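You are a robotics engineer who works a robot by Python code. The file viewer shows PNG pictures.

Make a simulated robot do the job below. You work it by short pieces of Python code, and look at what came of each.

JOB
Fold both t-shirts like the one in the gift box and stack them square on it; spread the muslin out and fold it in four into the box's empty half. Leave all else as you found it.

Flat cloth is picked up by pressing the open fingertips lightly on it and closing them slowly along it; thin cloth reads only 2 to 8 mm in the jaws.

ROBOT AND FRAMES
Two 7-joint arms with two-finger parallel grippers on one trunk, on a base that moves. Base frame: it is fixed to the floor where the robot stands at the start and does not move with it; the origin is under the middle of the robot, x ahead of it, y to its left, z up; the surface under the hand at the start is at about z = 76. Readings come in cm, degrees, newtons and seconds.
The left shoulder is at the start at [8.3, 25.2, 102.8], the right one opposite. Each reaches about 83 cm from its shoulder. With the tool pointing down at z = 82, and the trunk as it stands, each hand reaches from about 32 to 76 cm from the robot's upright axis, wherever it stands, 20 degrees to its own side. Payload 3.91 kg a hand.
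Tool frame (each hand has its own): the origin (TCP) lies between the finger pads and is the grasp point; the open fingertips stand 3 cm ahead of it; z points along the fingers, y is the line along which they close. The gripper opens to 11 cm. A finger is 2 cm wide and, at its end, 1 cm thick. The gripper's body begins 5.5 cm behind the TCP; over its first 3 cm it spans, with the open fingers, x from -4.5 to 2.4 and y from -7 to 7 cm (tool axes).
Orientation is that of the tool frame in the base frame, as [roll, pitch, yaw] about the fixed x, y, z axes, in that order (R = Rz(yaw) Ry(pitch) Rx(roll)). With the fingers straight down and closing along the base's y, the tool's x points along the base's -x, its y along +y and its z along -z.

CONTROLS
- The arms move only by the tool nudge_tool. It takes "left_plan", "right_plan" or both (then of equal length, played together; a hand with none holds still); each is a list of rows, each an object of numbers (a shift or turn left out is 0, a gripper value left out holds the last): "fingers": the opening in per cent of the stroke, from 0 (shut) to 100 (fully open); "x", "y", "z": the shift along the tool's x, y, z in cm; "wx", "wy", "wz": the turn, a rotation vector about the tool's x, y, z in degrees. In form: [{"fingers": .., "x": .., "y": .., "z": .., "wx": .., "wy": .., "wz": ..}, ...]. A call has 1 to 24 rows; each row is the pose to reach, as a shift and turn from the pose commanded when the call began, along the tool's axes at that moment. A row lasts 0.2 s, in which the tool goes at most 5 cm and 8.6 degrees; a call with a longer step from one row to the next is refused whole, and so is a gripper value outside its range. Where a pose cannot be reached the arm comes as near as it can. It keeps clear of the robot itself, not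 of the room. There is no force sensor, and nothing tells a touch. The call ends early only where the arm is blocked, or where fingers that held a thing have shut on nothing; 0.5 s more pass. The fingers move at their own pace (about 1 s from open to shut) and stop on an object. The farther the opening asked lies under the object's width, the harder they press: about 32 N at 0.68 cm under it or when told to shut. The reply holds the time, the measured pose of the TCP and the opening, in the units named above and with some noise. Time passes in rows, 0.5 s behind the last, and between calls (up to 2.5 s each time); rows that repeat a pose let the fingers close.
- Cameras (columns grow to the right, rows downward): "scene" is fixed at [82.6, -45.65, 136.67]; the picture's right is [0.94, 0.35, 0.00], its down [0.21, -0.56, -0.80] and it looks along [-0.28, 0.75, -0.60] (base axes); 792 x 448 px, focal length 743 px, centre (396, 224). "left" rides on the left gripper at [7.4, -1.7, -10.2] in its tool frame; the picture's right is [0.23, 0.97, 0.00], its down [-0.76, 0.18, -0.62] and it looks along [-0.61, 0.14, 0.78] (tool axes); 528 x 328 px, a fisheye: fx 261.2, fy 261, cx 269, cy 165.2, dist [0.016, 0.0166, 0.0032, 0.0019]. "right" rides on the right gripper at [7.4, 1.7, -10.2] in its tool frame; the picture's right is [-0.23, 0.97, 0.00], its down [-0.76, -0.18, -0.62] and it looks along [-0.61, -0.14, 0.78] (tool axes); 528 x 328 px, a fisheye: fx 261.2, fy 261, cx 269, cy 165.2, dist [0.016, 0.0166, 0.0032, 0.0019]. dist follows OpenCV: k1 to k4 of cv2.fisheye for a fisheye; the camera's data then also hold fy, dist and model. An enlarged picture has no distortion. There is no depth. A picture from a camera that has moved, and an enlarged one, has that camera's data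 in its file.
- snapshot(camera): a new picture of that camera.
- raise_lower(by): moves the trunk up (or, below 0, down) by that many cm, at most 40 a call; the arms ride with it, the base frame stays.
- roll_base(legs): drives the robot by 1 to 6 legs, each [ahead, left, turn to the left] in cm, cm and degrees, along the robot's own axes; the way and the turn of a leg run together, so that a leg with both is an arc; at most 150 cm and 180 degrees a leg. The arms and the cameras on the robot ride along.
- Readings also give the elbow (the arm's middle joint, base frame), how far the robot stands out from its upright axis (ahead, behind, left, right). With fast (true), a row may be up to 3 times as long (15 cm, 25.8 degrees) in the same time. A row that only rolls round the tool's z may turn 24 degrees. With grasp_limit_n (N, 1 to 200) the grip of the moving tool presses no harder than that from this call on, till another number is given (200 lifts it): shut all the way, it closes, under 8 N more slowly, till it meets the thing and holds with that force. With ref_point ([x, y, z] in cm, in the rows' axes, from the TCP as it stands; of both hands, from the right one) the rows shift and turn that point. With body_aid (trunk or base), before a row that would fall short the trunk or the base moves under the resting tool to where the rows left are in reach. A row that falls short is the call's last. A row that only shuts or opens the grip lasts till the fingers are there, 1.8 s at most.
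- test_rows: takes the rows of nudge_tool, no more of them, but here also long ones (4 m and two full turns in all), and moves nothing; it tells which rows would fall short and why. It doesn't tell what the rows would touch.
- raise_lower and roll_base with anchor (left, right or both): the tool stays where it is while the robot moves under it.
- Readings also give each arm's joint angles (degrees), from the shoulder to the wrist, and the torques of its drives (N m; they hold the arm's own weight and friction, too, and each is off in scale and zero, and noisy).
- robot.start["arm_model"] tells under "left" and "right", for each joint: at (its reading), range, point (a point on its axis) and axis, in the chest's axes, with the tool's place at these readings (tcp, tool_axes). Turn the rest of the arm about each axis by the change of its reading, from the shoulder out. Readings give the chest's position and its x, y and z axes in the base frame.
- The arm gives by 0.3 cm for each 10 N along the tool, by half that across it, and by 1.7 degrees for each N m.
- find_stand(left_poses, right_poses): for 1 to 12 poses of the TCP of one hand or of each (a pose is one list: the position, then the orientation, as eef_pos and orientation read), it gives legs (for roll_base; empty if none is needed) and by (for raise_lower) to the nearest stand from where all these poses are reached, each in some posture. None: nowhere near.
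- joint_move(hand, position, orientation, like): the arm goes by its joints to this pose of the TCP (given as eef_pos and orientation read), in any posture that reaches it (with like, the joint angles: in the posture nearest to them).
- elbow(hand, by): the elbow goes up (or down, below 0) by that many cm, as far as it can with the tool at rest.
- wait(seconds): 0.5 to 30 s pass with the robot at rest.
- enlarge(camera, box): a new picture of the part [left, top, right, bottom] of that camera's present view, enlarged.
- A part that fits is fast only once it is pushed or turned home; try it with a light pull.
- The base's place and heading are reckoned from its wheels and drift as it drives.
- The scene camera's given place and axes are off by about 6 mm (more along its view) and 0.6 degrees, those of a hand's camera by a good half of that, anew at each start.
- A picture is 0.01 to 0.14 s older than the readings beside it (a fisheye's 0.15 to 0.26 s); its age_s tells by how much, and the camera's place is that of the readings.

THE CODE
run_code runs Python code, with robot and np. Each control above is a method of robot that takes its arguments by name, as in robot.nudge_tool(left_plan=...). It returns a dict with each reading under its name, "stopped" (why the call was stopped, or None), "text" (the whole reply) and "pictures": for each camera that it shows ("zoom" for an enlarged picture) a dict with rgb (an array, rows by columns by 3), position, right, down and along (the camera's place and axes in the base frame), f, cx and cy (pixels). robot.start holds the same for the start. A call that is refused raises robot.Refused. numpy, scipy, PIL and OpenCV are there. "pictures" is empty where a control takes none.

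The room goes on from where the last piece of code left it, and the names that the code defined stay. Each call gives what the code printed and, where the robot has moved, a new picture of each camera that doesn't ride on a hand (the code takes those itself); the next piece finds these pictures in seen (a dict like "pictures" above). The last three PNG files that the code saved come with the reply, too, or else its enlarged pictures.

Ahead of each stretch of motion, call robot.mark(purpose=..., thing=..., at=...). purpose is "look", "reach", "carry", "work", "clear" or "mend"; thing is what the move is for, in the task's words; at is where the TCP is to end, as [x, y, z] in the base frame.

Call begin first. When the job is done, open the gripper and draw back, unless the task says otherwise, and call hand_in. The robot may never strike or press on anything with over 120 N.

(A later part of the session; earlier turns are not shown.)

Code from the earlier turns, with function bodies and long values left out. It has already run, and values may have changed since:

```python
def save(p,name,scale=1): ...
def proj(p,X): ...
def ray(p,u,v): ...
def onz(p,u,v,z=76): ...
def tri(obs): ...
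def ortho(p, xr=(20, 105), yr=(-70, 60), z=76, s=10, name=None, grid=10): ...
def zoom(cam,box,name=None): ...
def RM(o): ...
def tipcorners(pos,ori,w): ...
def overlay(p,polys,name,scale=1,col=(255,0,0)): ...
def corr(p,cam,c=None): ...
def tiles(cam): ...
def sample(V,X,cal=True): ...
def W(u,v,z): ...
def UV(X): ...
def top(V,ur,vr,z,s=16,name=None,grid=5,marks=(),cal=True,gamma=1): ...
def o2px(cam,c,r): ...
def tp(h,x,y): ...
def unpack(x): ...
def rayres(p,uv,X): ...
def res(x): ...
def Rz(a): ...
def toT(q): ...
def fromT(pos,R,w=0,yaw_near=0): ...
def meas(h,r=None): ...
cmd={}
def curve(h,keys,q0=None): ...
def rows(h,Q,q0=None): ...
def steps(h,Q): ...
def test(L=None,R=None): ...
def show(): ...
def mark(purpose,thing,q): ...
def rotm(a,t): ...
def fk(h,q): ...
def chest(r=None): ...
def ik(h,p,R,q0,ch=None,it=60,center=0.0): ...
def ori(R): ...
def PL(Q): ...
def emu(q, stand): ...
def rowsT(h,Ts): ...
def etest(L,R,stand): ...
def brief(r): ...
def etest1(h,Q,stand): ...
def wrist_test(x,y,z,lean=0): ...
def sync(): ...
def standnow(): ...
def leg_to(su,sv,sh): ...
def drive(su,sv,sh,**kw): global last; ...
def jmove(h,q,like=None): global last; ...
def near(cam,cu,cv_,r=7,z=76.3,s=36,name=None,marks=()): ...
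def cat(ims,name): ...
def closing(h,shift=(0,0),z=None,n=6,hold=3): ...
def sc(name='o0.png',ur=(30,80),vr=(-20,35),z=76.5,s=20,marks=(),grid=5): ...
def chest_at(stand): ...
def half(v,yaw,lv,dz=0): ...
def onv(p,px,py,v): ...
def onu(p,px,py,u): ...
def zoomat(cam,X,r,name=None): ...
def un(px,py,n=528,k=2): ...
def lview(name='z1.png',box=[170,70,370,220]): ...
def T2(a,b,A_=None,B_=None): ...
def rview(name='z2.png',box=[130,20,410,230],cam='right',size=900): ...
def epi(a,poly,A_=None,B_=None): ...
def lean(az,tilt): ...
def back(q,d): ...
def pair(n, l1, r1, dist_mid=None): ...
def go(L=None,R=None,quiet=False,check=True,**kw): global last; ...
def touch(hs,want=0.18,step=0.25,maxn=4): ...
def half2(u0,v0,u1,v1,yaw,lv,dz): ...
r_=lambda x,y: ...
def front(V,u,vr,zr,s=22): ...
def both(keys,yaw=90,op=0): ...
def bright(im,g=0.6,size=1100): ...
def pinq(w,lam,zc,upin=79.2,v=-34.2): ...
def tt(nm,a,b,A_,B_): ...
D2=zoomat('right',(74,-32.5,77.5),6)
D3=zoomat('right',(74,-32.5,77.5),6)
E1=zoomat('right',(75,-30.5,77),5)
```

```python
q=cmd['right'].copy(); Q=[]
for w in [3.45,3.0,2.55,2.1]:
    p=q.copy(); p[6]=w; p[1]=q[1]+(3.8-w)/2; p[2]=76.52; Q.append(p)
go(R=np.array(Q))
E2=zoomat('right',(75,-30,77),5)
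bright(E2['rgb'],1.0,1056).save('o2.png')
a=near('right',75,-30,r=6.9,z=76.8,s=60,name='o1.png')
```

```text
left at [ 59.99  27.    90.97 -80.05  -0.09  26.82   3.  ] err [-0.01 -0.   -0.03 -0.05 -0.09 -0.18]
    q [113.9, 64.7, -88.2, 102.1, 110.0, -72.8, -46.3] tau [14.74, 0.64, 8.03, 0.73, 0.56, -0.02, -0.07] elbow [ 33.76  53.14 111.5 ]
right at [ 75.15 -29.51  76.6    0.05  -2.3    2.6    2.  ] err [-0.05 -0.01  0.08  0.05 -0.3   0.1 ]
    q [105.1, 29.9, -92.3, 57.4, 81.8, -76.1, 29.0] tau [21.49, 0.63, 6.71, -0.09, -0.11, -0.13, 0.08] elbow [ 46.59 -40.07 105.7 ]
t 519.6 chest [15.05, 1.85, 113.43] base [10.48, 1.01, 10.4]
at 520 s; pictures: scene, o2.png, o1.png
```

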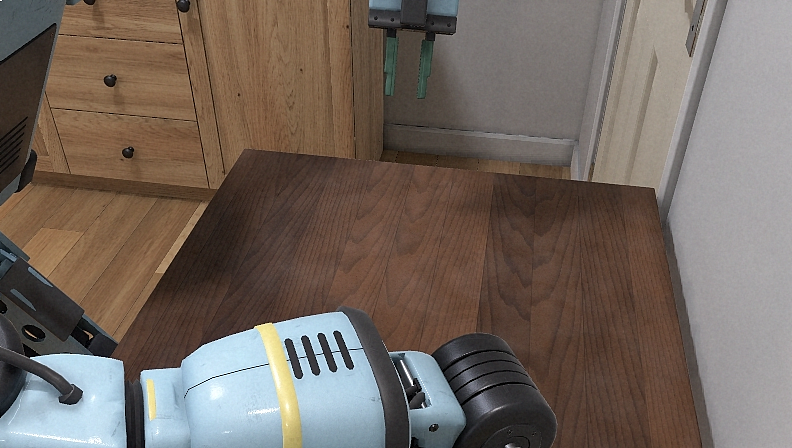

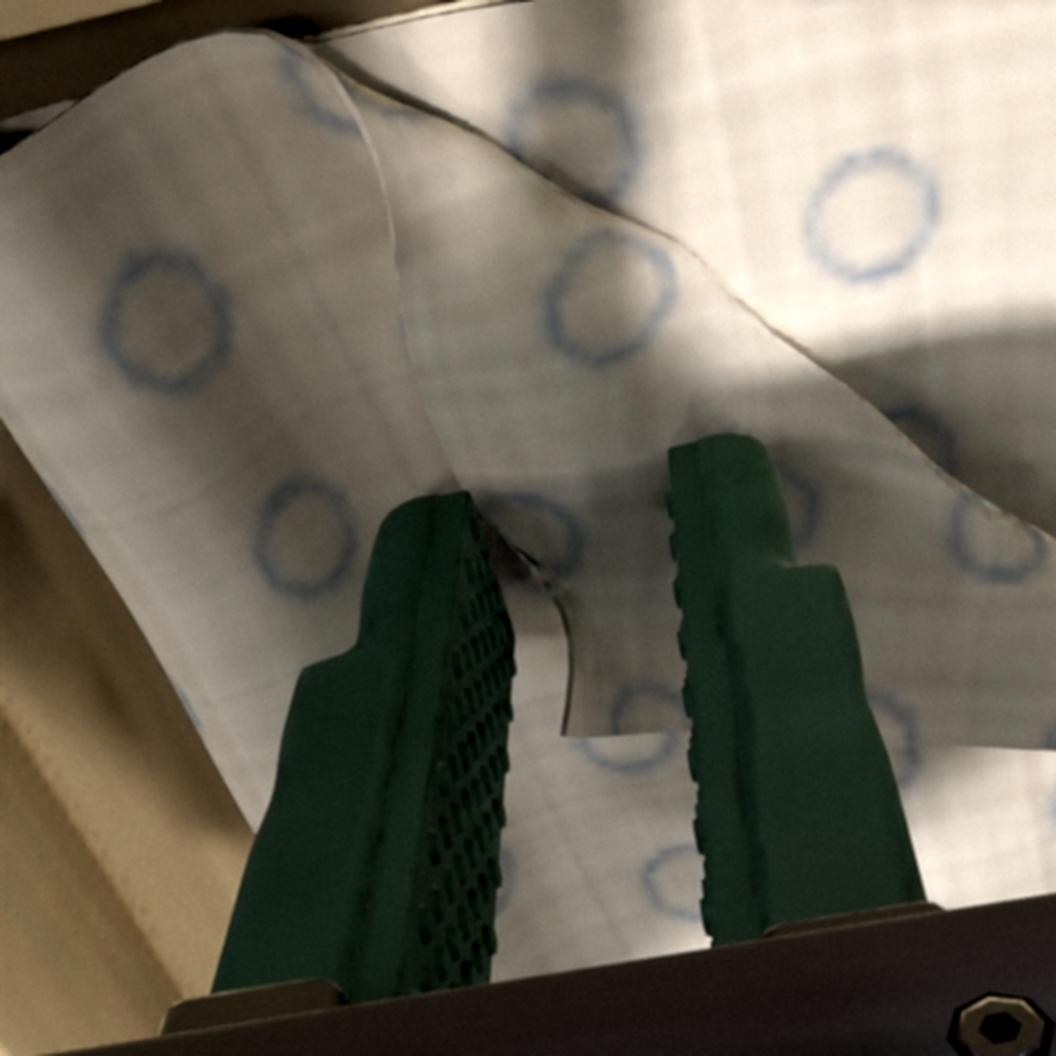

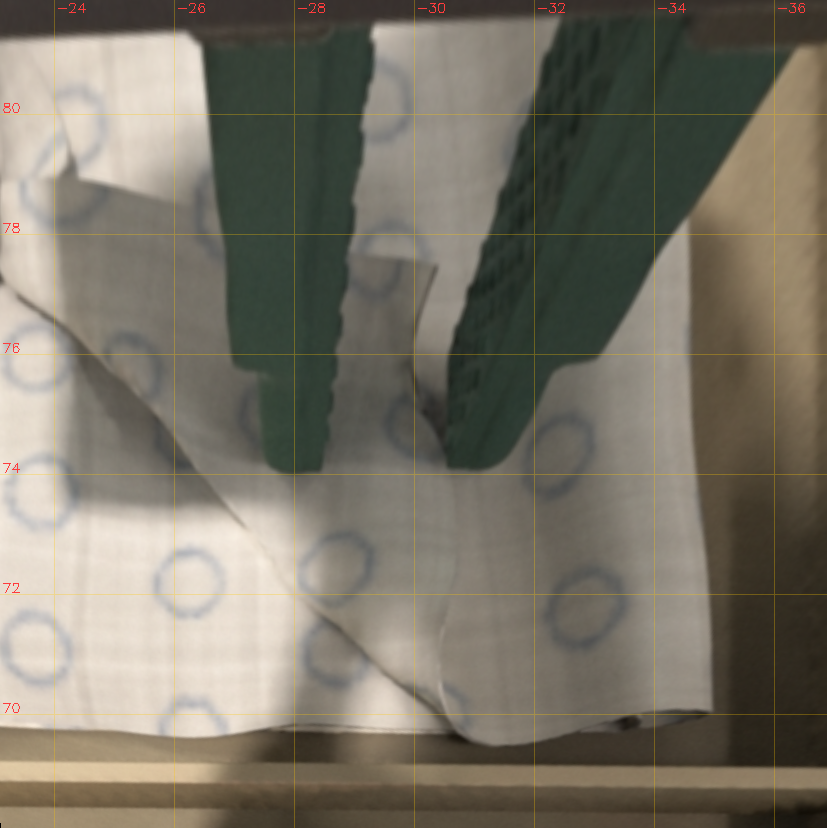

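```python
vr=-30.5; vf=-26.9; ln=5.0; sn=np.sin(np.radians(ln))
def pose(w,zf): return [75.2,vf-w/2,zf+w/2*sn,0,-2,ln,w]
go(R=np.array([[75.2,-29.1,76.6,0,-2,3.5,2.8],[75.2,-28.7,76.55,0,-2,5,3.6],pose(3.6,76.3),pose(3.6,76.15)]))
E3=zoomat('right',(75,-29,77),5)
bright(E3['rgb'],1.0,1056).save('o0.png')
go(R=np.array([pose(w,76.15) for w in (3.15,2.7,2.25,1.8)]))
E4=zoomat('right',(75,-28,77),5)
bright(E4['rgb'],1.0,1056).save('o2.png')
a=near('right',75,-28,r=8.9,z=76.8,s=50,name='o1.png')
```

```text
left at [ 59.97  27.    90.98 -80.05  -0.09  26.82   3.  ] err [-0.03  0.   -0.02 -0.05 -0.09 -0.18]
    q [113.9, 64.7, -88.3, 102.1, 110.0, -72.8, -46.3] tau [14.0, 0.63, 7.38, 1.0, 0.58, 0.04, -0.09] elbow [ 33.76  53.14 111.5 ]
right at [ 75.24 -28.69  76.4    0.1   -2.31   4.89   3.59] err [ 0.04  0.01  0.1   0.1  -0.31 -0.11]
    q [105.3, 28.1, -93.2, 56.9, 80.1, -76.9, 31.0] tau [20.77, 0.57, 6.59, -0.91, -0.04, -0.09, -0.05] elbow [ 46.98 -39.03 105.72]
t 520.7 chest [15.03, 1.85, 113.44] base [10.48, 1.01, 10.4]
left at [ 59.97  27.    90.97 -80.05  -0.09  26.82   3.  ] err [-0.03  0.   -0.03 -0.05 -0.09 -0.18]
    q [113.9, 64.7, -88.3, 102.1, 110.0, -72.8, -46.3] tau [14.72, 0.68, 7.87, 1.16, 0.61, -0.06, -0.11] elbow [ 33.76  53.14 111.5 ]
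right at [ 75.2  -27.88  76.31   0.12  -1.91   4.79   1.67] err [-0.   -0.08  0.08  0.12  0.09 -0.21]
    q [105.2, 27.0, -93.0, 56.3, 80.1, -77.3, 31.3] tau [20.43, 0.5, 6.1, -0.29, -0.07, 0.04, 0.06] elbow [ 47.18 -38.46 105.6 ]
t 522.1 chest [15.02, 1.85, 113.44] base [10.48, 1.01, 10.4]
at 522 s; pictures: scene, o0.png, o2.png, o1.png
```

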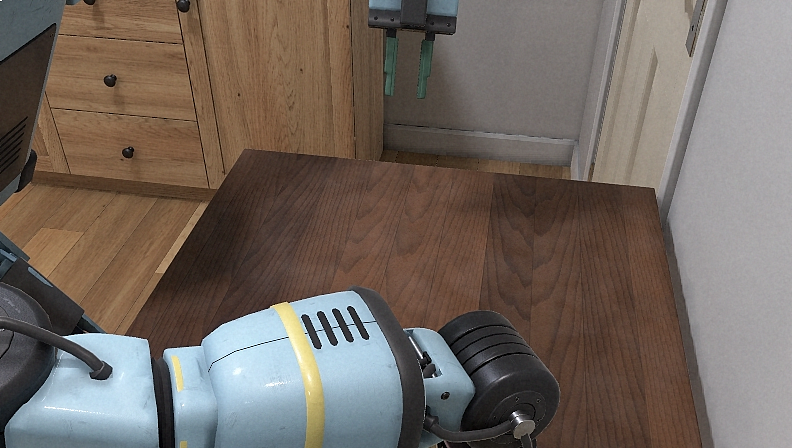

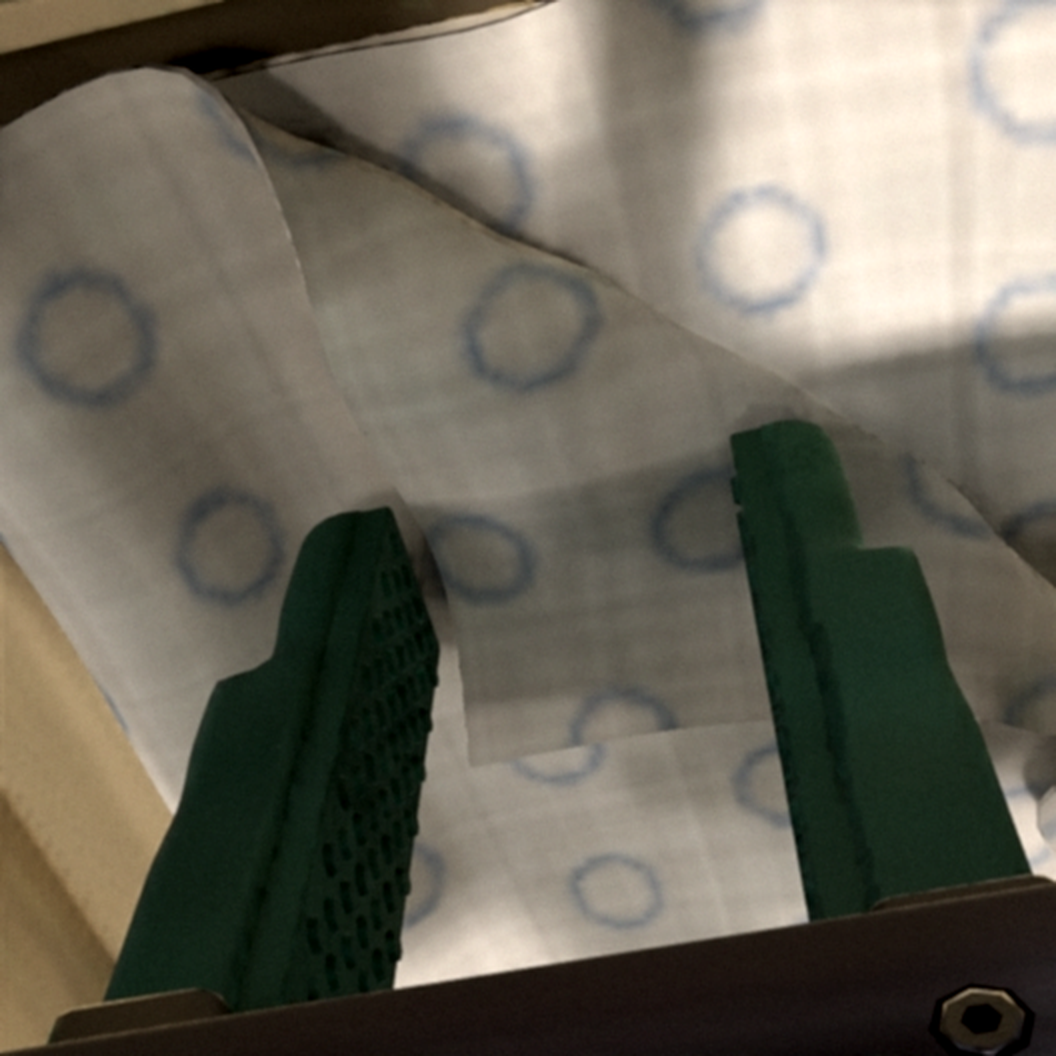

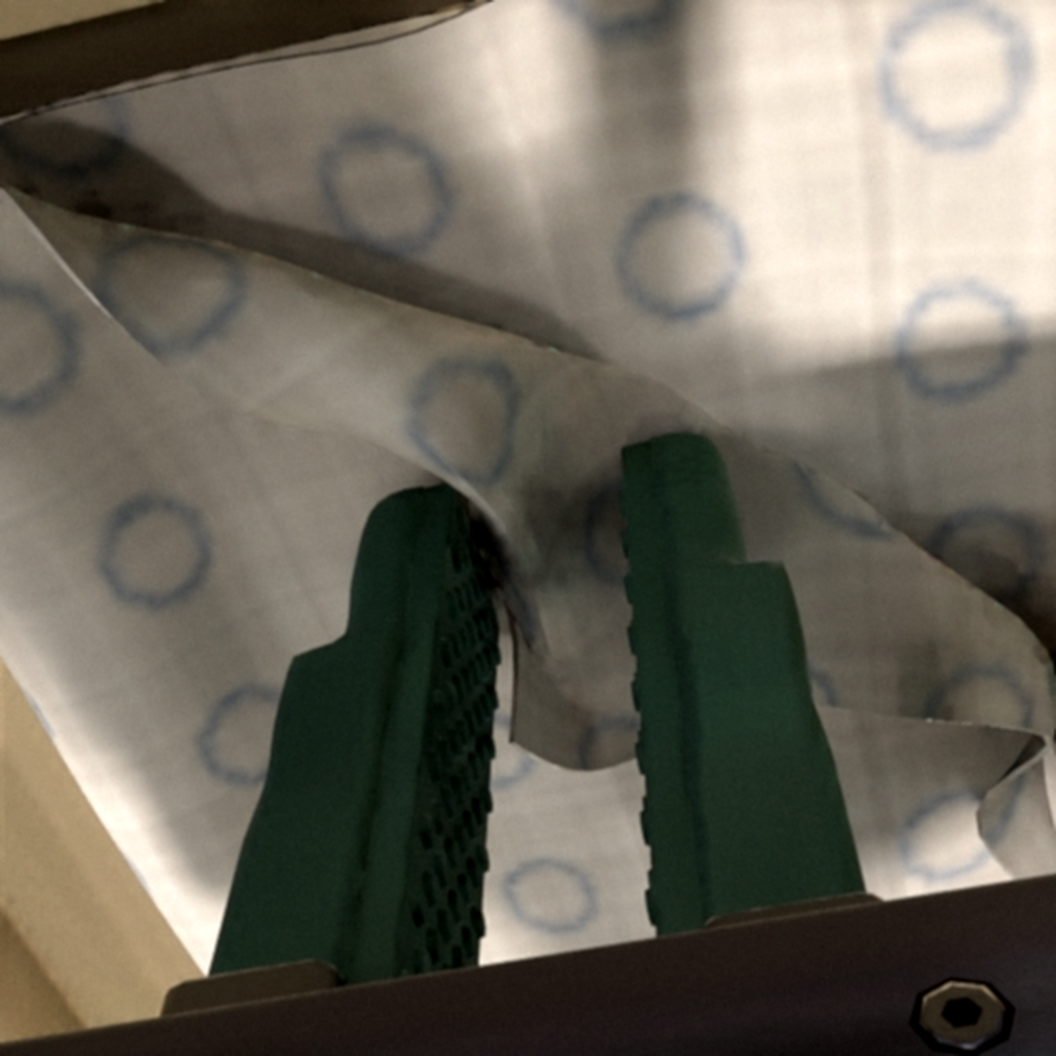

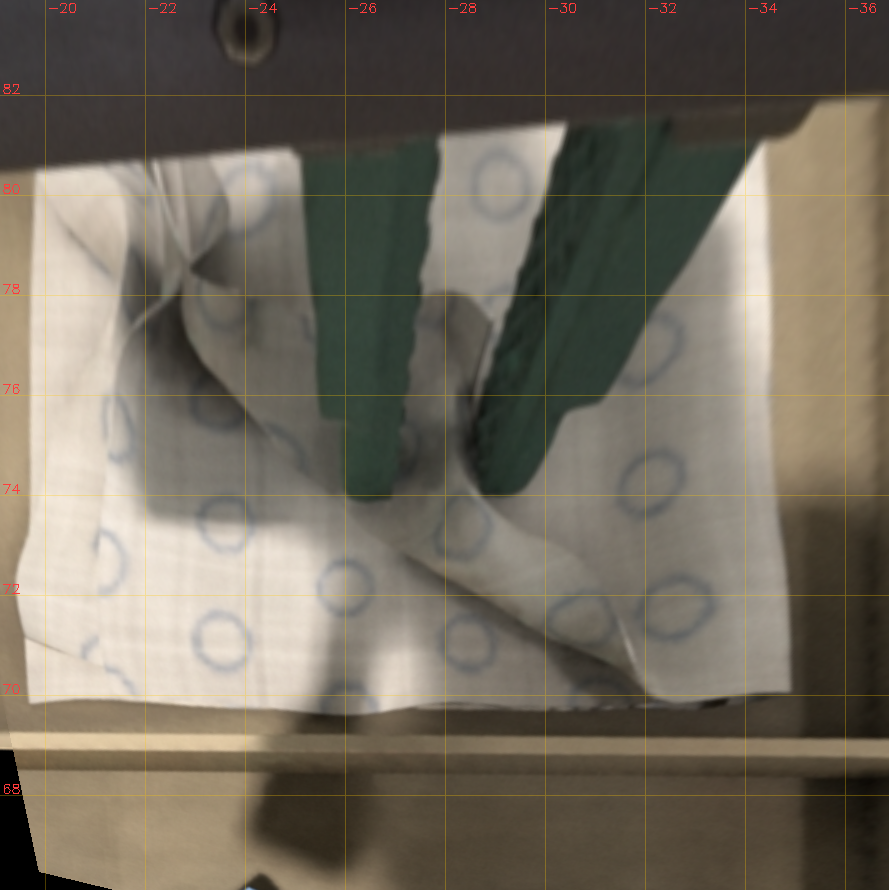

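```python
go(R=np.array([pose(1.35,76.15),pose(0,76.15),pose(0,76.15),pose(0,76.15)]))
E5=zoomat('right',(75,-27,77),5)
bright(E5['rgb'],1.0,1056).save('o2.png')
a=near('right',75,-28,r=8.9,z=76.8,s=50,name='o1.png')
```

```text
left at [ 59.97  27.    90.98 -80.05  -0.09  26.82   3.  ] err [-0.03  0.   -0.02 -0.05 -0.09 -0.18]
    q [113.9, 64.7, -88.3, 102.1, 110.0, -72.8, -46.3] tau [14.59, 0.8, 7.79, 0.53, 0.61, -0.1, -0.14] elbow [ 33.76  53.14 111.5 ]
right at [ 75.21 -26.86  76.25   0.11  -2.01   4.89   0.22] err [ 0.01  0.04  0.1   0.11 -0.01 -0.11]
    q [105.1, 26.1, -92.9, 56.4, 79.8, -77.5, 32.4] tau [20.42, -0.04, 6.64, -0.16, 0.06, -0.01, 0.04] elbow [ 47.38 -37.97 105.49]
t 523.1 chest [15.03, 1.85, 113.44] base [10.48, 1.01, 10.4]
at 524 s; pictures: scene, o2.png, o1.png
```

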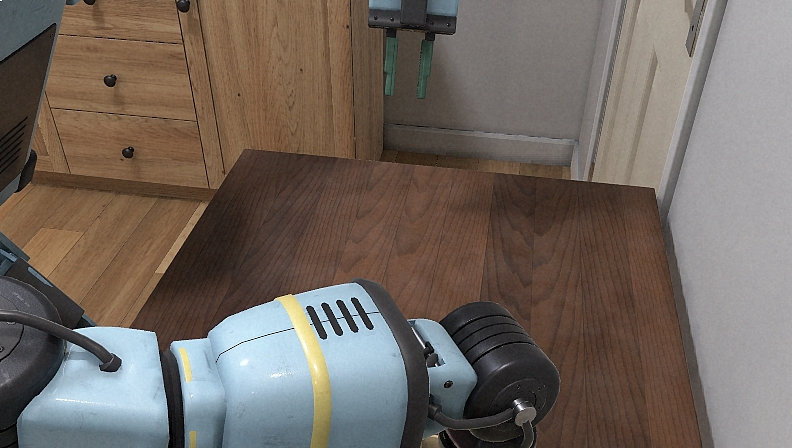

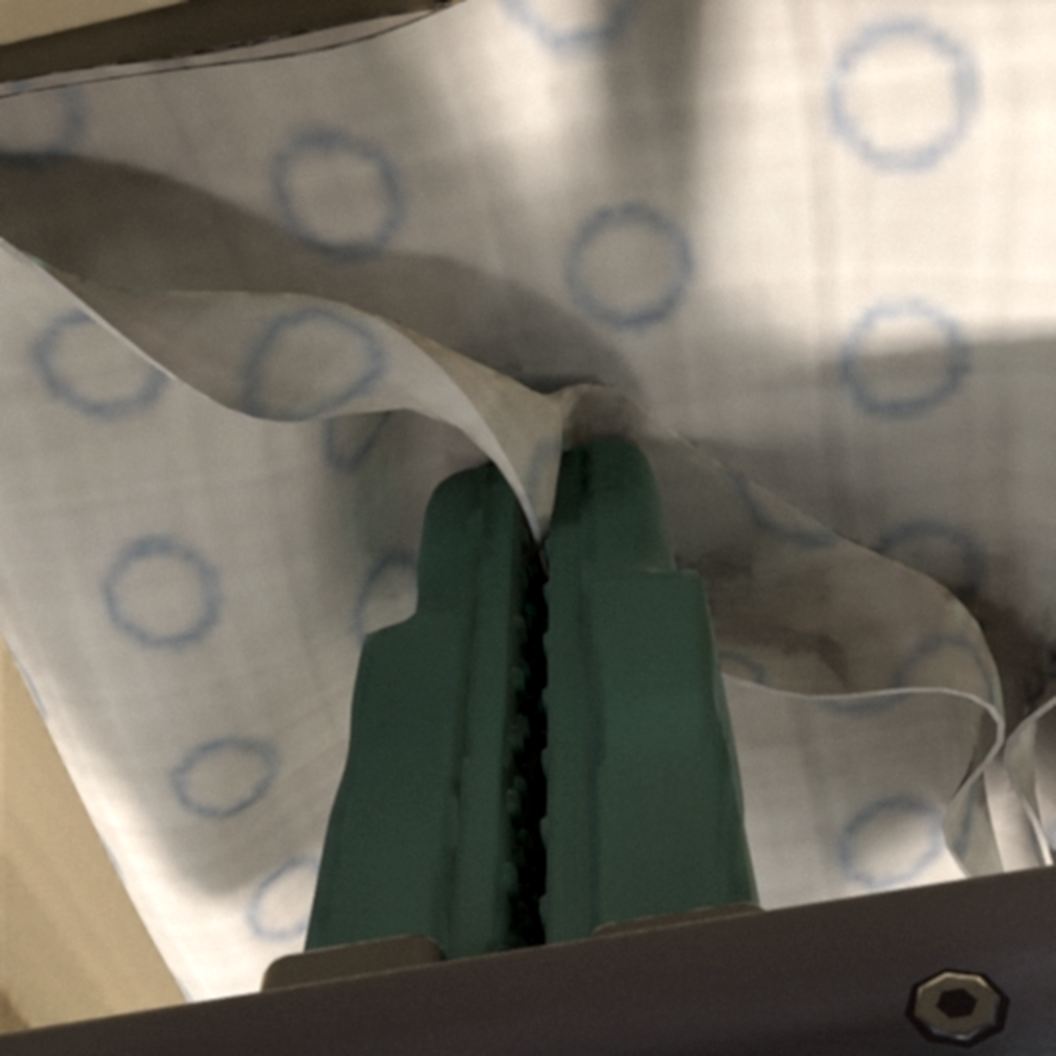

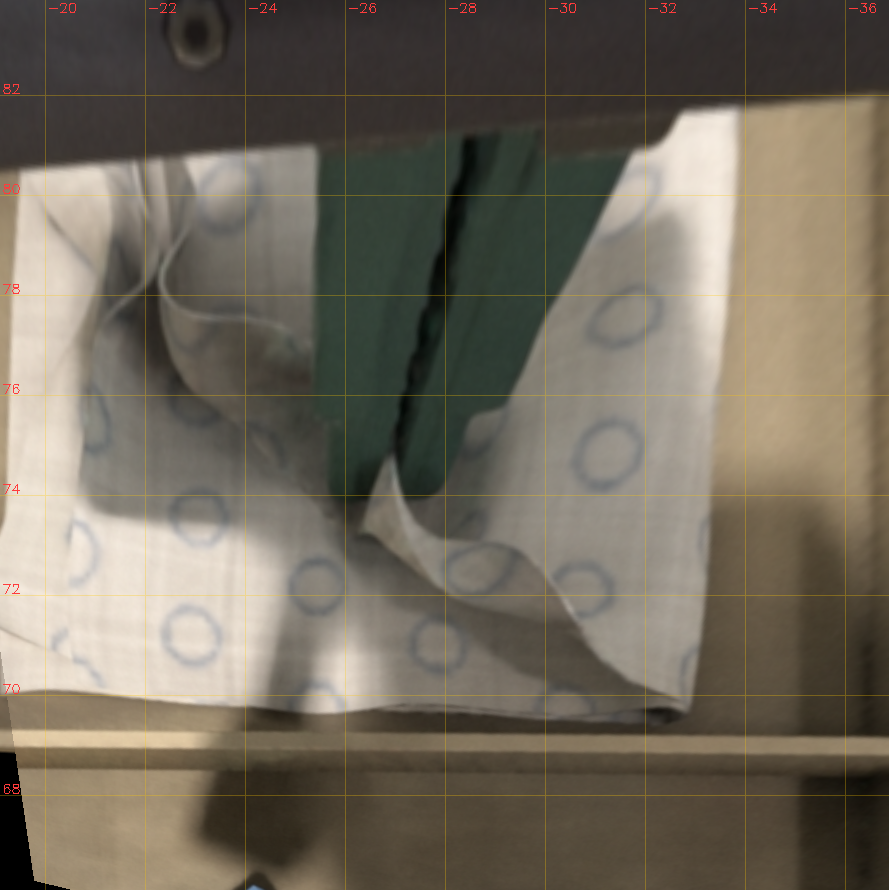

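```python
go(R=[(3,[75.0,-26.6,77.6,5,-2,3,0]),(9,[74.2,-24.4,78.2,38,-2,0,0])])
F1=zoomat('right',(75,-25,77),9)
bright(F1['rgb'],1.0,1056).save('o2.png')
a=near('right',76,-27,r=11,z=76.8,s=40,name='o1.png')
```

```text
left at [ 59.99  26.99  90.98 -80.05  -0.09  26.82   3.  ] err [-0.01 -0.01 -0.02 -0.05 -0.09 -0.18]
    q [114.0, 64.7, -88.2, 102.2, 110.0, -72.9, -46.2] tau [14.32, 0.55, 8.02, 0.12, 0.54, 0.01, -0.16] elbow [ 33.75  53.11 111.4 ]
right at [ 74.26 -24.4   78.22  37.78  -2.04   0.19   0.19] err [ 0.06 -0.    0.02 -0.22 -0.04  0.19]
    q [107.7, 28.3, -94.1, 62.6, 84.7, -76.4, -2.4] tau [21.17, -0.03, 7.6, -0.38, -0.06, -0.12, 0.07] elbow [ 47.16 -39.17 106.82]
t 525.9 chest [15.05, 1.82, 113.35] base [10.48, 1.01, 10.4]
at 526 s; pictures: scene, o2.png, o1.png
```

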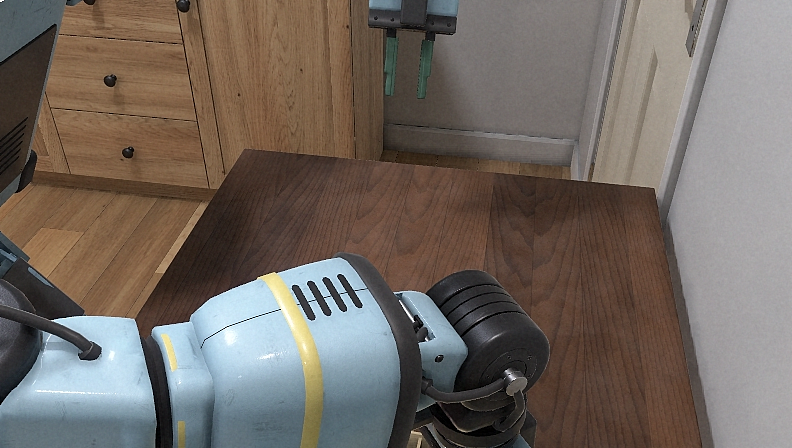

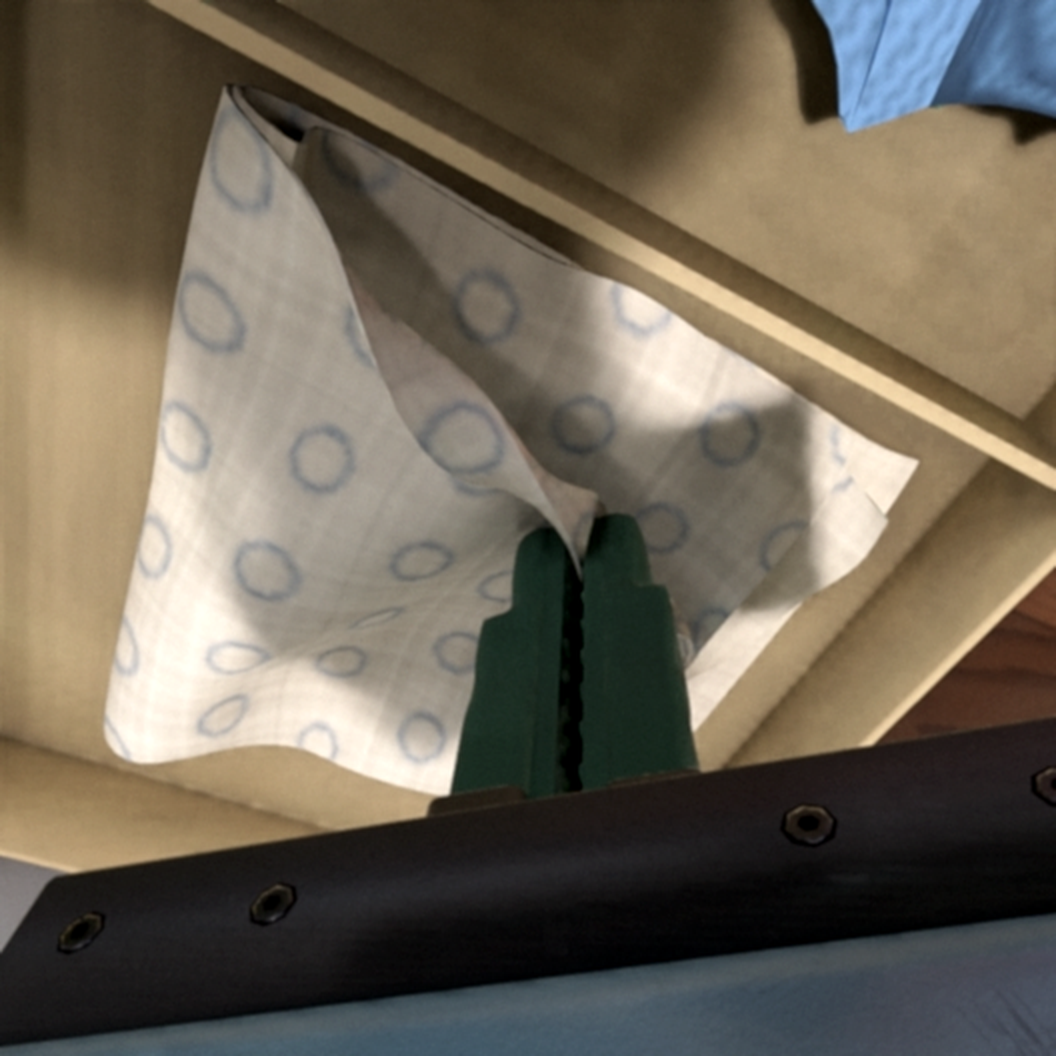

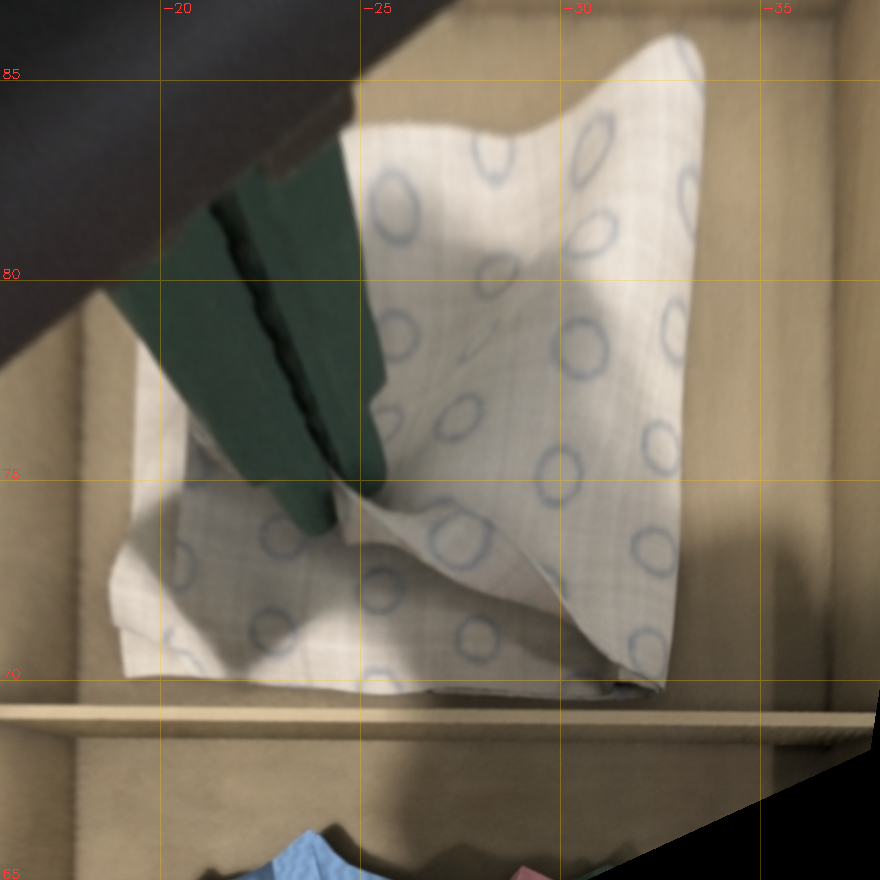

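```python
go(R=[(8,[73.8,-23.0,77.7,78,-2,0,0])])
F2=zoomat('right',(75,-25,77),9)
bright(F2['rgb'],1.0,1056).save('o2.png')
a=near('right',76,-27,r=11,z=76.8,s=40,name='o1.png')
```

```text
left at [ 59.98  27.01  90.96 -80.05  -0.09  26.82   3.  ] err [-0.02  0.01 -0.04 -0.05 -0.09 -0.18]
    q [114.0, 64.7, -88.2, 102.2, 110.0, -72.8, -46.2] tau [14.49, -0.24, 7.62, 0.77, 0.54, -0.04, -0.14] elbow [ 33.75  53.11 111.4 ]
right at [ 73.8  -22.98  77.71  78.    -2.19   0.26   0.19] err [-0.    0.02  0.01 -0.   -0.19  0.26]
    q [107.5, 27.3, -95.0, 63.7, 84.5, -75.7, -40.3] tau [21.51, 0.68, 7.15, -0.32, -0.07, -0.03, 0.09] elbow [ 47.33 -38.68 106.69]
t 527.9 chest [15.04, 1.84, 113.39] base [10.48, 1.01, 10.4]
at 528 s; pictures: scene, o2.png, o1.png
```

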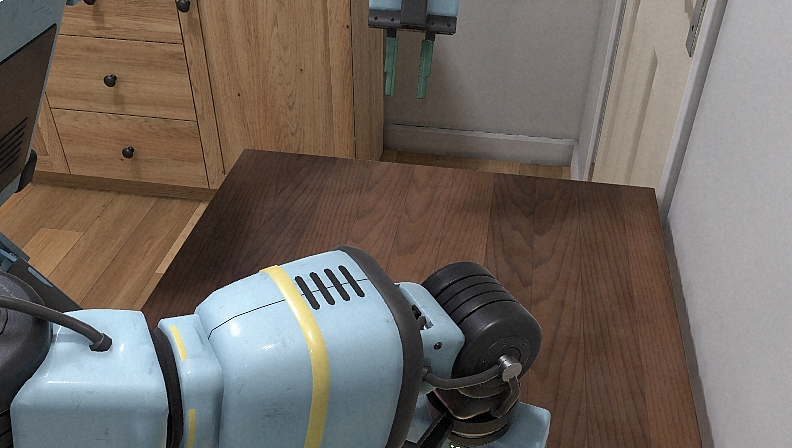

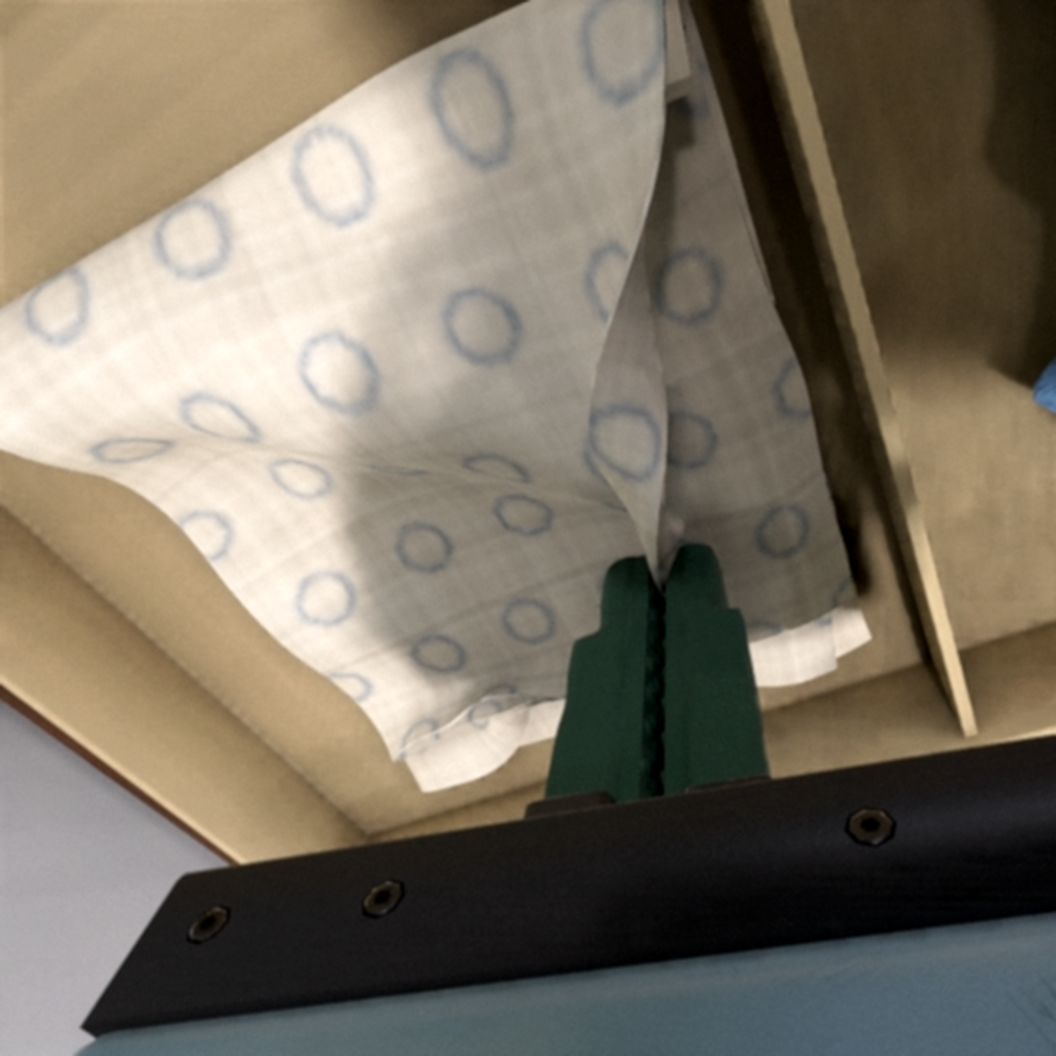

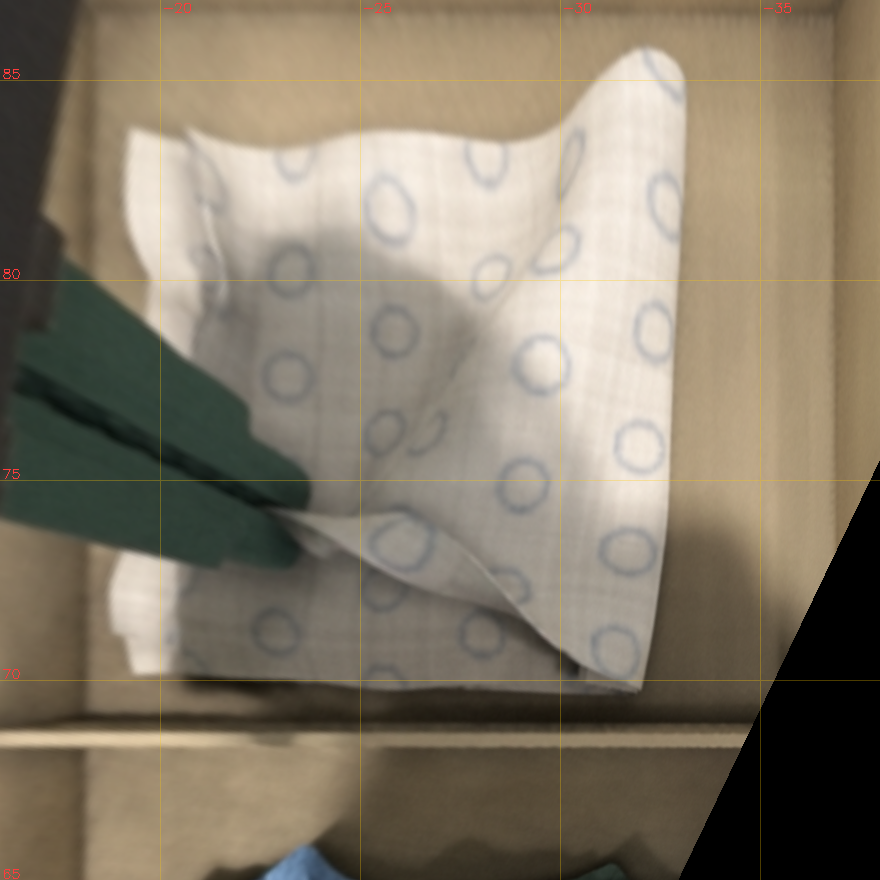

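```python
go(R=np.array([[73.7,-23.3,77.45,79,-2,0,0],[73.6,-23.4,77.3,80,-2,0,0],[73.6,-23.4,77.3,80,-2,0,1.7],[73.6,-23.4,77.3,80,-2,0,1.7]]),quiet=True)
go(R=[(5,[71.5,-22.6,77.1,80,0,0,1.7])])
F3=zoomat('right',(72.5,-23.5,77),6)
bright(F3['rgb'],1.0,1056).save('o2.png')
a=near('right',76,-27,r=11,z=76.8,s=40,name='o1.png')
```

```text
left at [ 59.99  27.    90.97 -80.05  -0.09  26.82   3.  ] err [-0.01 -0.   -0.03 -0.05 -0.09 -0.18]
    q [114.0, 64.7, -88.2, 102.2, 110.0, -72.8, -46.2] tau [14.38, 0.78, 7.4, 0.74, 0.59, -0.06, -0.1] elbow [ 33.75  53.11 111.4 ]
right at [ 71.47 -22.57  77.09  80.    -0.     0.     1.7 ] err [-0.03  0.03 -0.01  0.   -0.    0.  ]
    q [106.7, 29.3, -94.9, 68.8, 84.5, -76.9, -39.4] tau [21.65, 1.14, 7.76, -0.48, -0.1, -0.14, 0.06] elbow [ 46.85 -39.73 106.29]
t 530.3 chest [15.05, 1.83, 113.39] base [10.48, 1.01, 10.4]
at 530 s; pictures: scene, o2.png, o1.png
```

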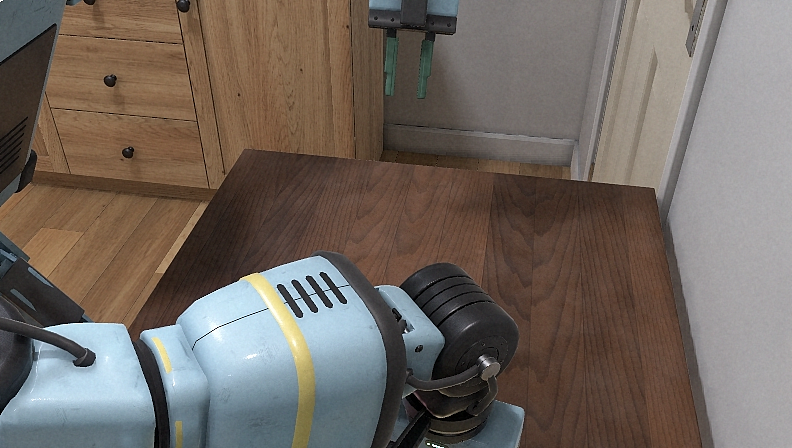

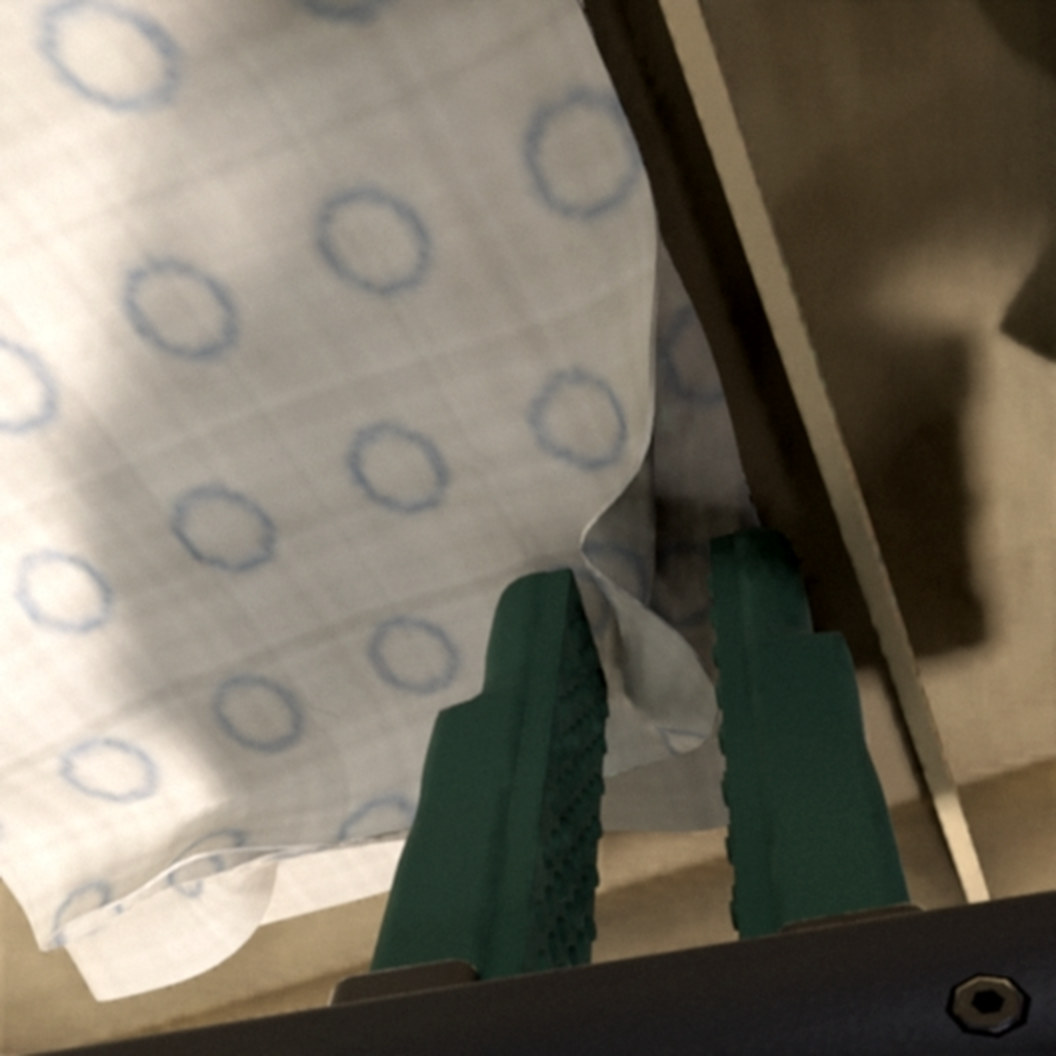

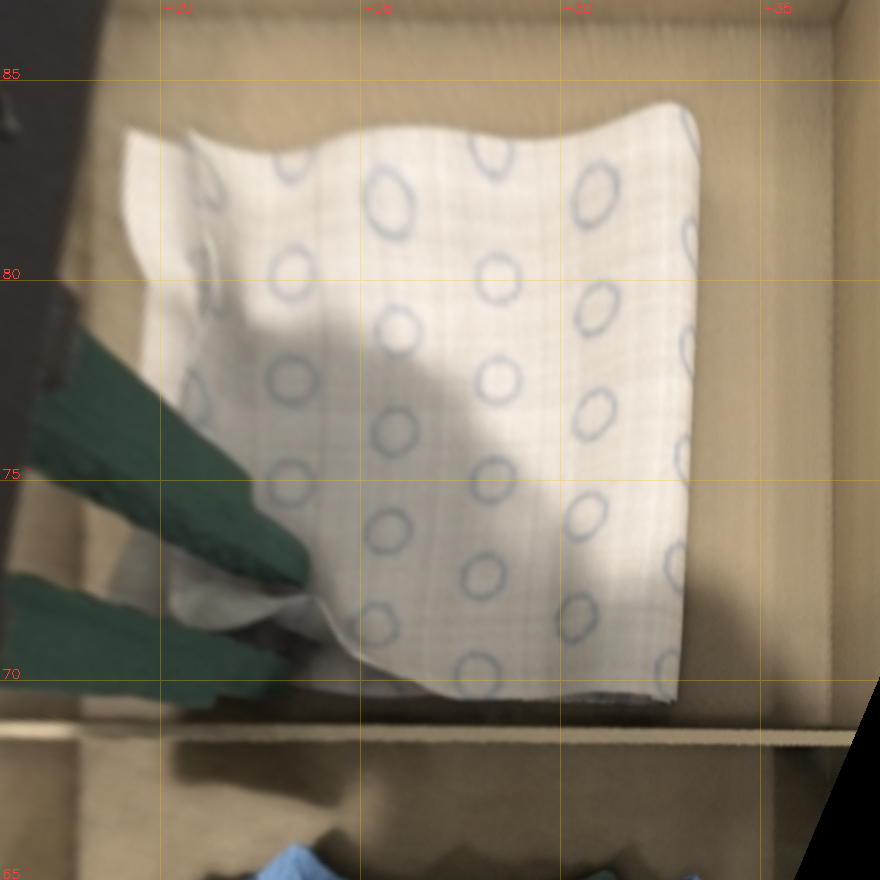

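```python
go(R=[(3,[71.7,-22.5,79.6,80,0,0,1.7]),(7,[74.3,-22.4,79.0,80,0,0,0])])
F4=zoomat('right',(72,-22.5,77),5)
bright(F4['rgb'],1.0,1056).save('o2.png')
a=near('right',76,-27,r=11,z=76.8,s=40,name='o1.png')
```

```text
left at [ 60.    27.    90.96 -80.05  -0.09  26.82   3.  ] err [ 0.   -0.   -0.04 -0.05 -0.09 -0.18]
    q [114.0, 64.7, -88.2, 102.2, 110.0, -72.8, -46.2] tau [14.71, 0.71, 7.97, 0.73, 0.6, -0.07, -0.09] elbow [ 33.75  53.11 111.4 ]
right at [ 74.31 -22.41  78.98  79.9   -0.     0.     0.19] err [ 0.01 -0.01 -0.02 -0.1  -0.    0.  ]
    q [107.8, 24.9, -92.8, 59.4, 85.7, -79.3, -44.8] tau [21.8, 0.47, 7.41, -0.23, -0.08, 0.01, 0.03] elbow [ 47.91 -37.38 106.89]
t 532.0 chest [15.05, 1.84, 113.39] base [10.48, 1.01, 10.4]
at 532 s; pictures: scene, o2.png, o1.png
```

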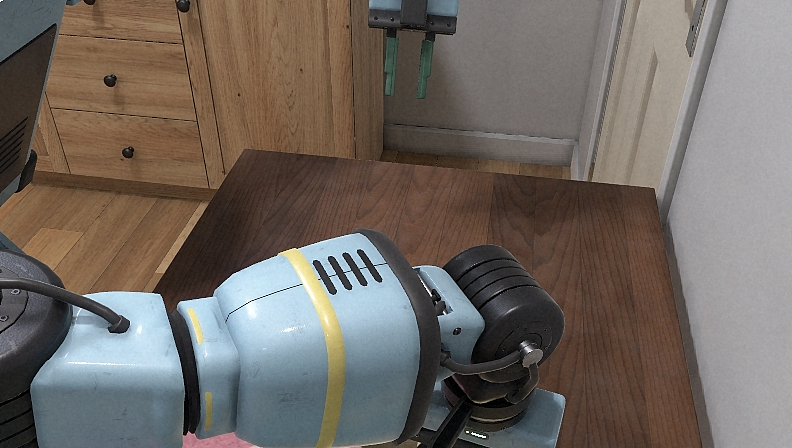

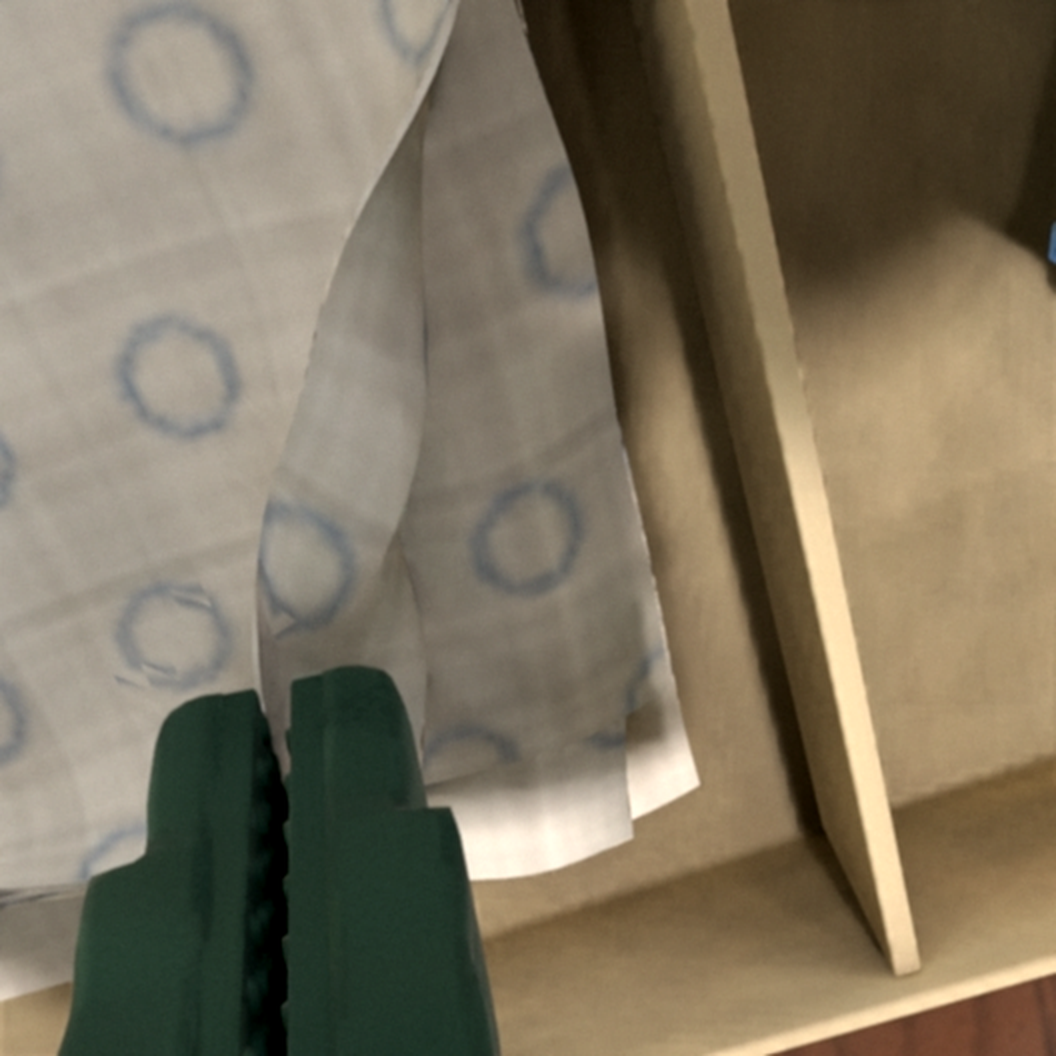

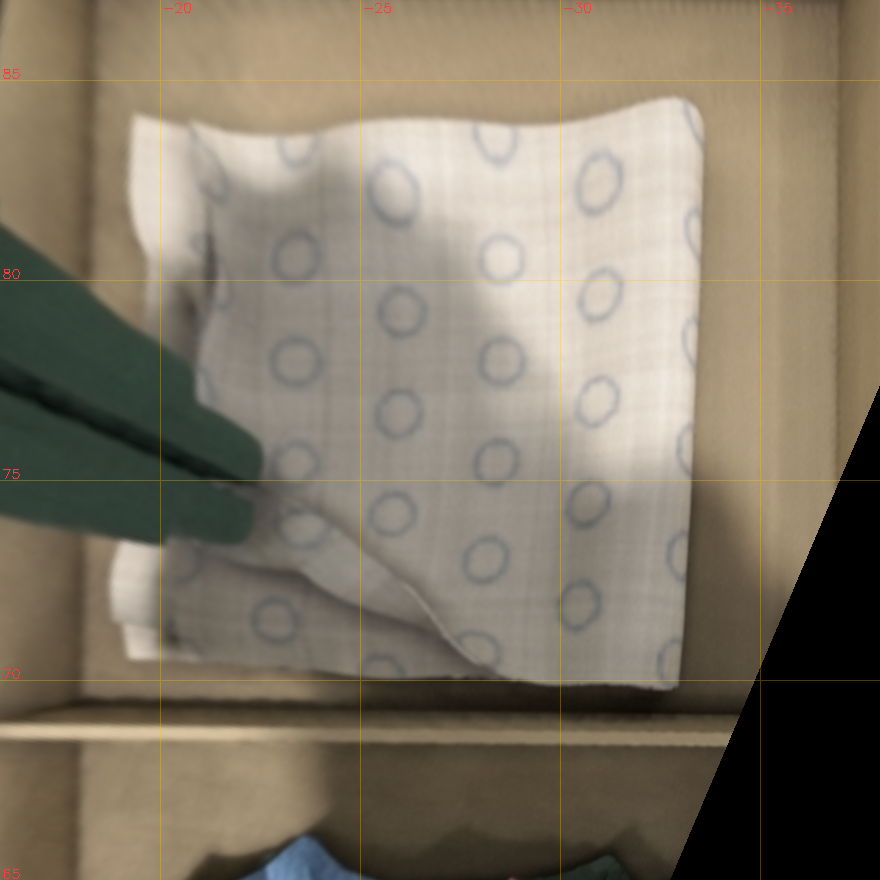

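```python
go(R=[(3,[72.6,-22.2,78.8,81,0,0,0]),(6,[70.9,-21.9,77.2,84,0,0,0])])
F5=zoomat('right',(72,-22.5,77),5)
bright(F5['rgb'],1.0,1056).save('o2.png')
a=near('right',76,-27,r=11,z=76.8,s=40,name='o1.png')
```

```text
left at [ 59.98  27.    90.97 -80.05  -0.09  26.82   3.  ] err [-0.02 -0.   -0.03 -0.05 -0.09 -0.18]
    q [113.9, 64.7, -88.3, 102.1, 109.9, -72.7, -46.3] tau [14.85, 0.55, 7.9, 0.99, 0.5, -0.06, -0.06] elbow [ 33.75  53.12 111.5 ]
right at [ 70.85 -21.87  77.19  83.9   -0.2    0.02   0.19] err [-0.05  0.03 -0.01 -0.1  -0.2   0.02]
    q [106.7, 29.6, -95.0, 71.0, 83.9, -76.8, -41.2] tau [21.24, 0.45, 7.59, -0.01, -0.07, -0.09, 0.09] elbow [ 46.71 -39.89 106.41]
t 533.5 chest [15.04, 1.86, 113.47] base [10.48, 1.01, 10.4]
at 534 s; pictures: scene, o2.png, o1.png
```

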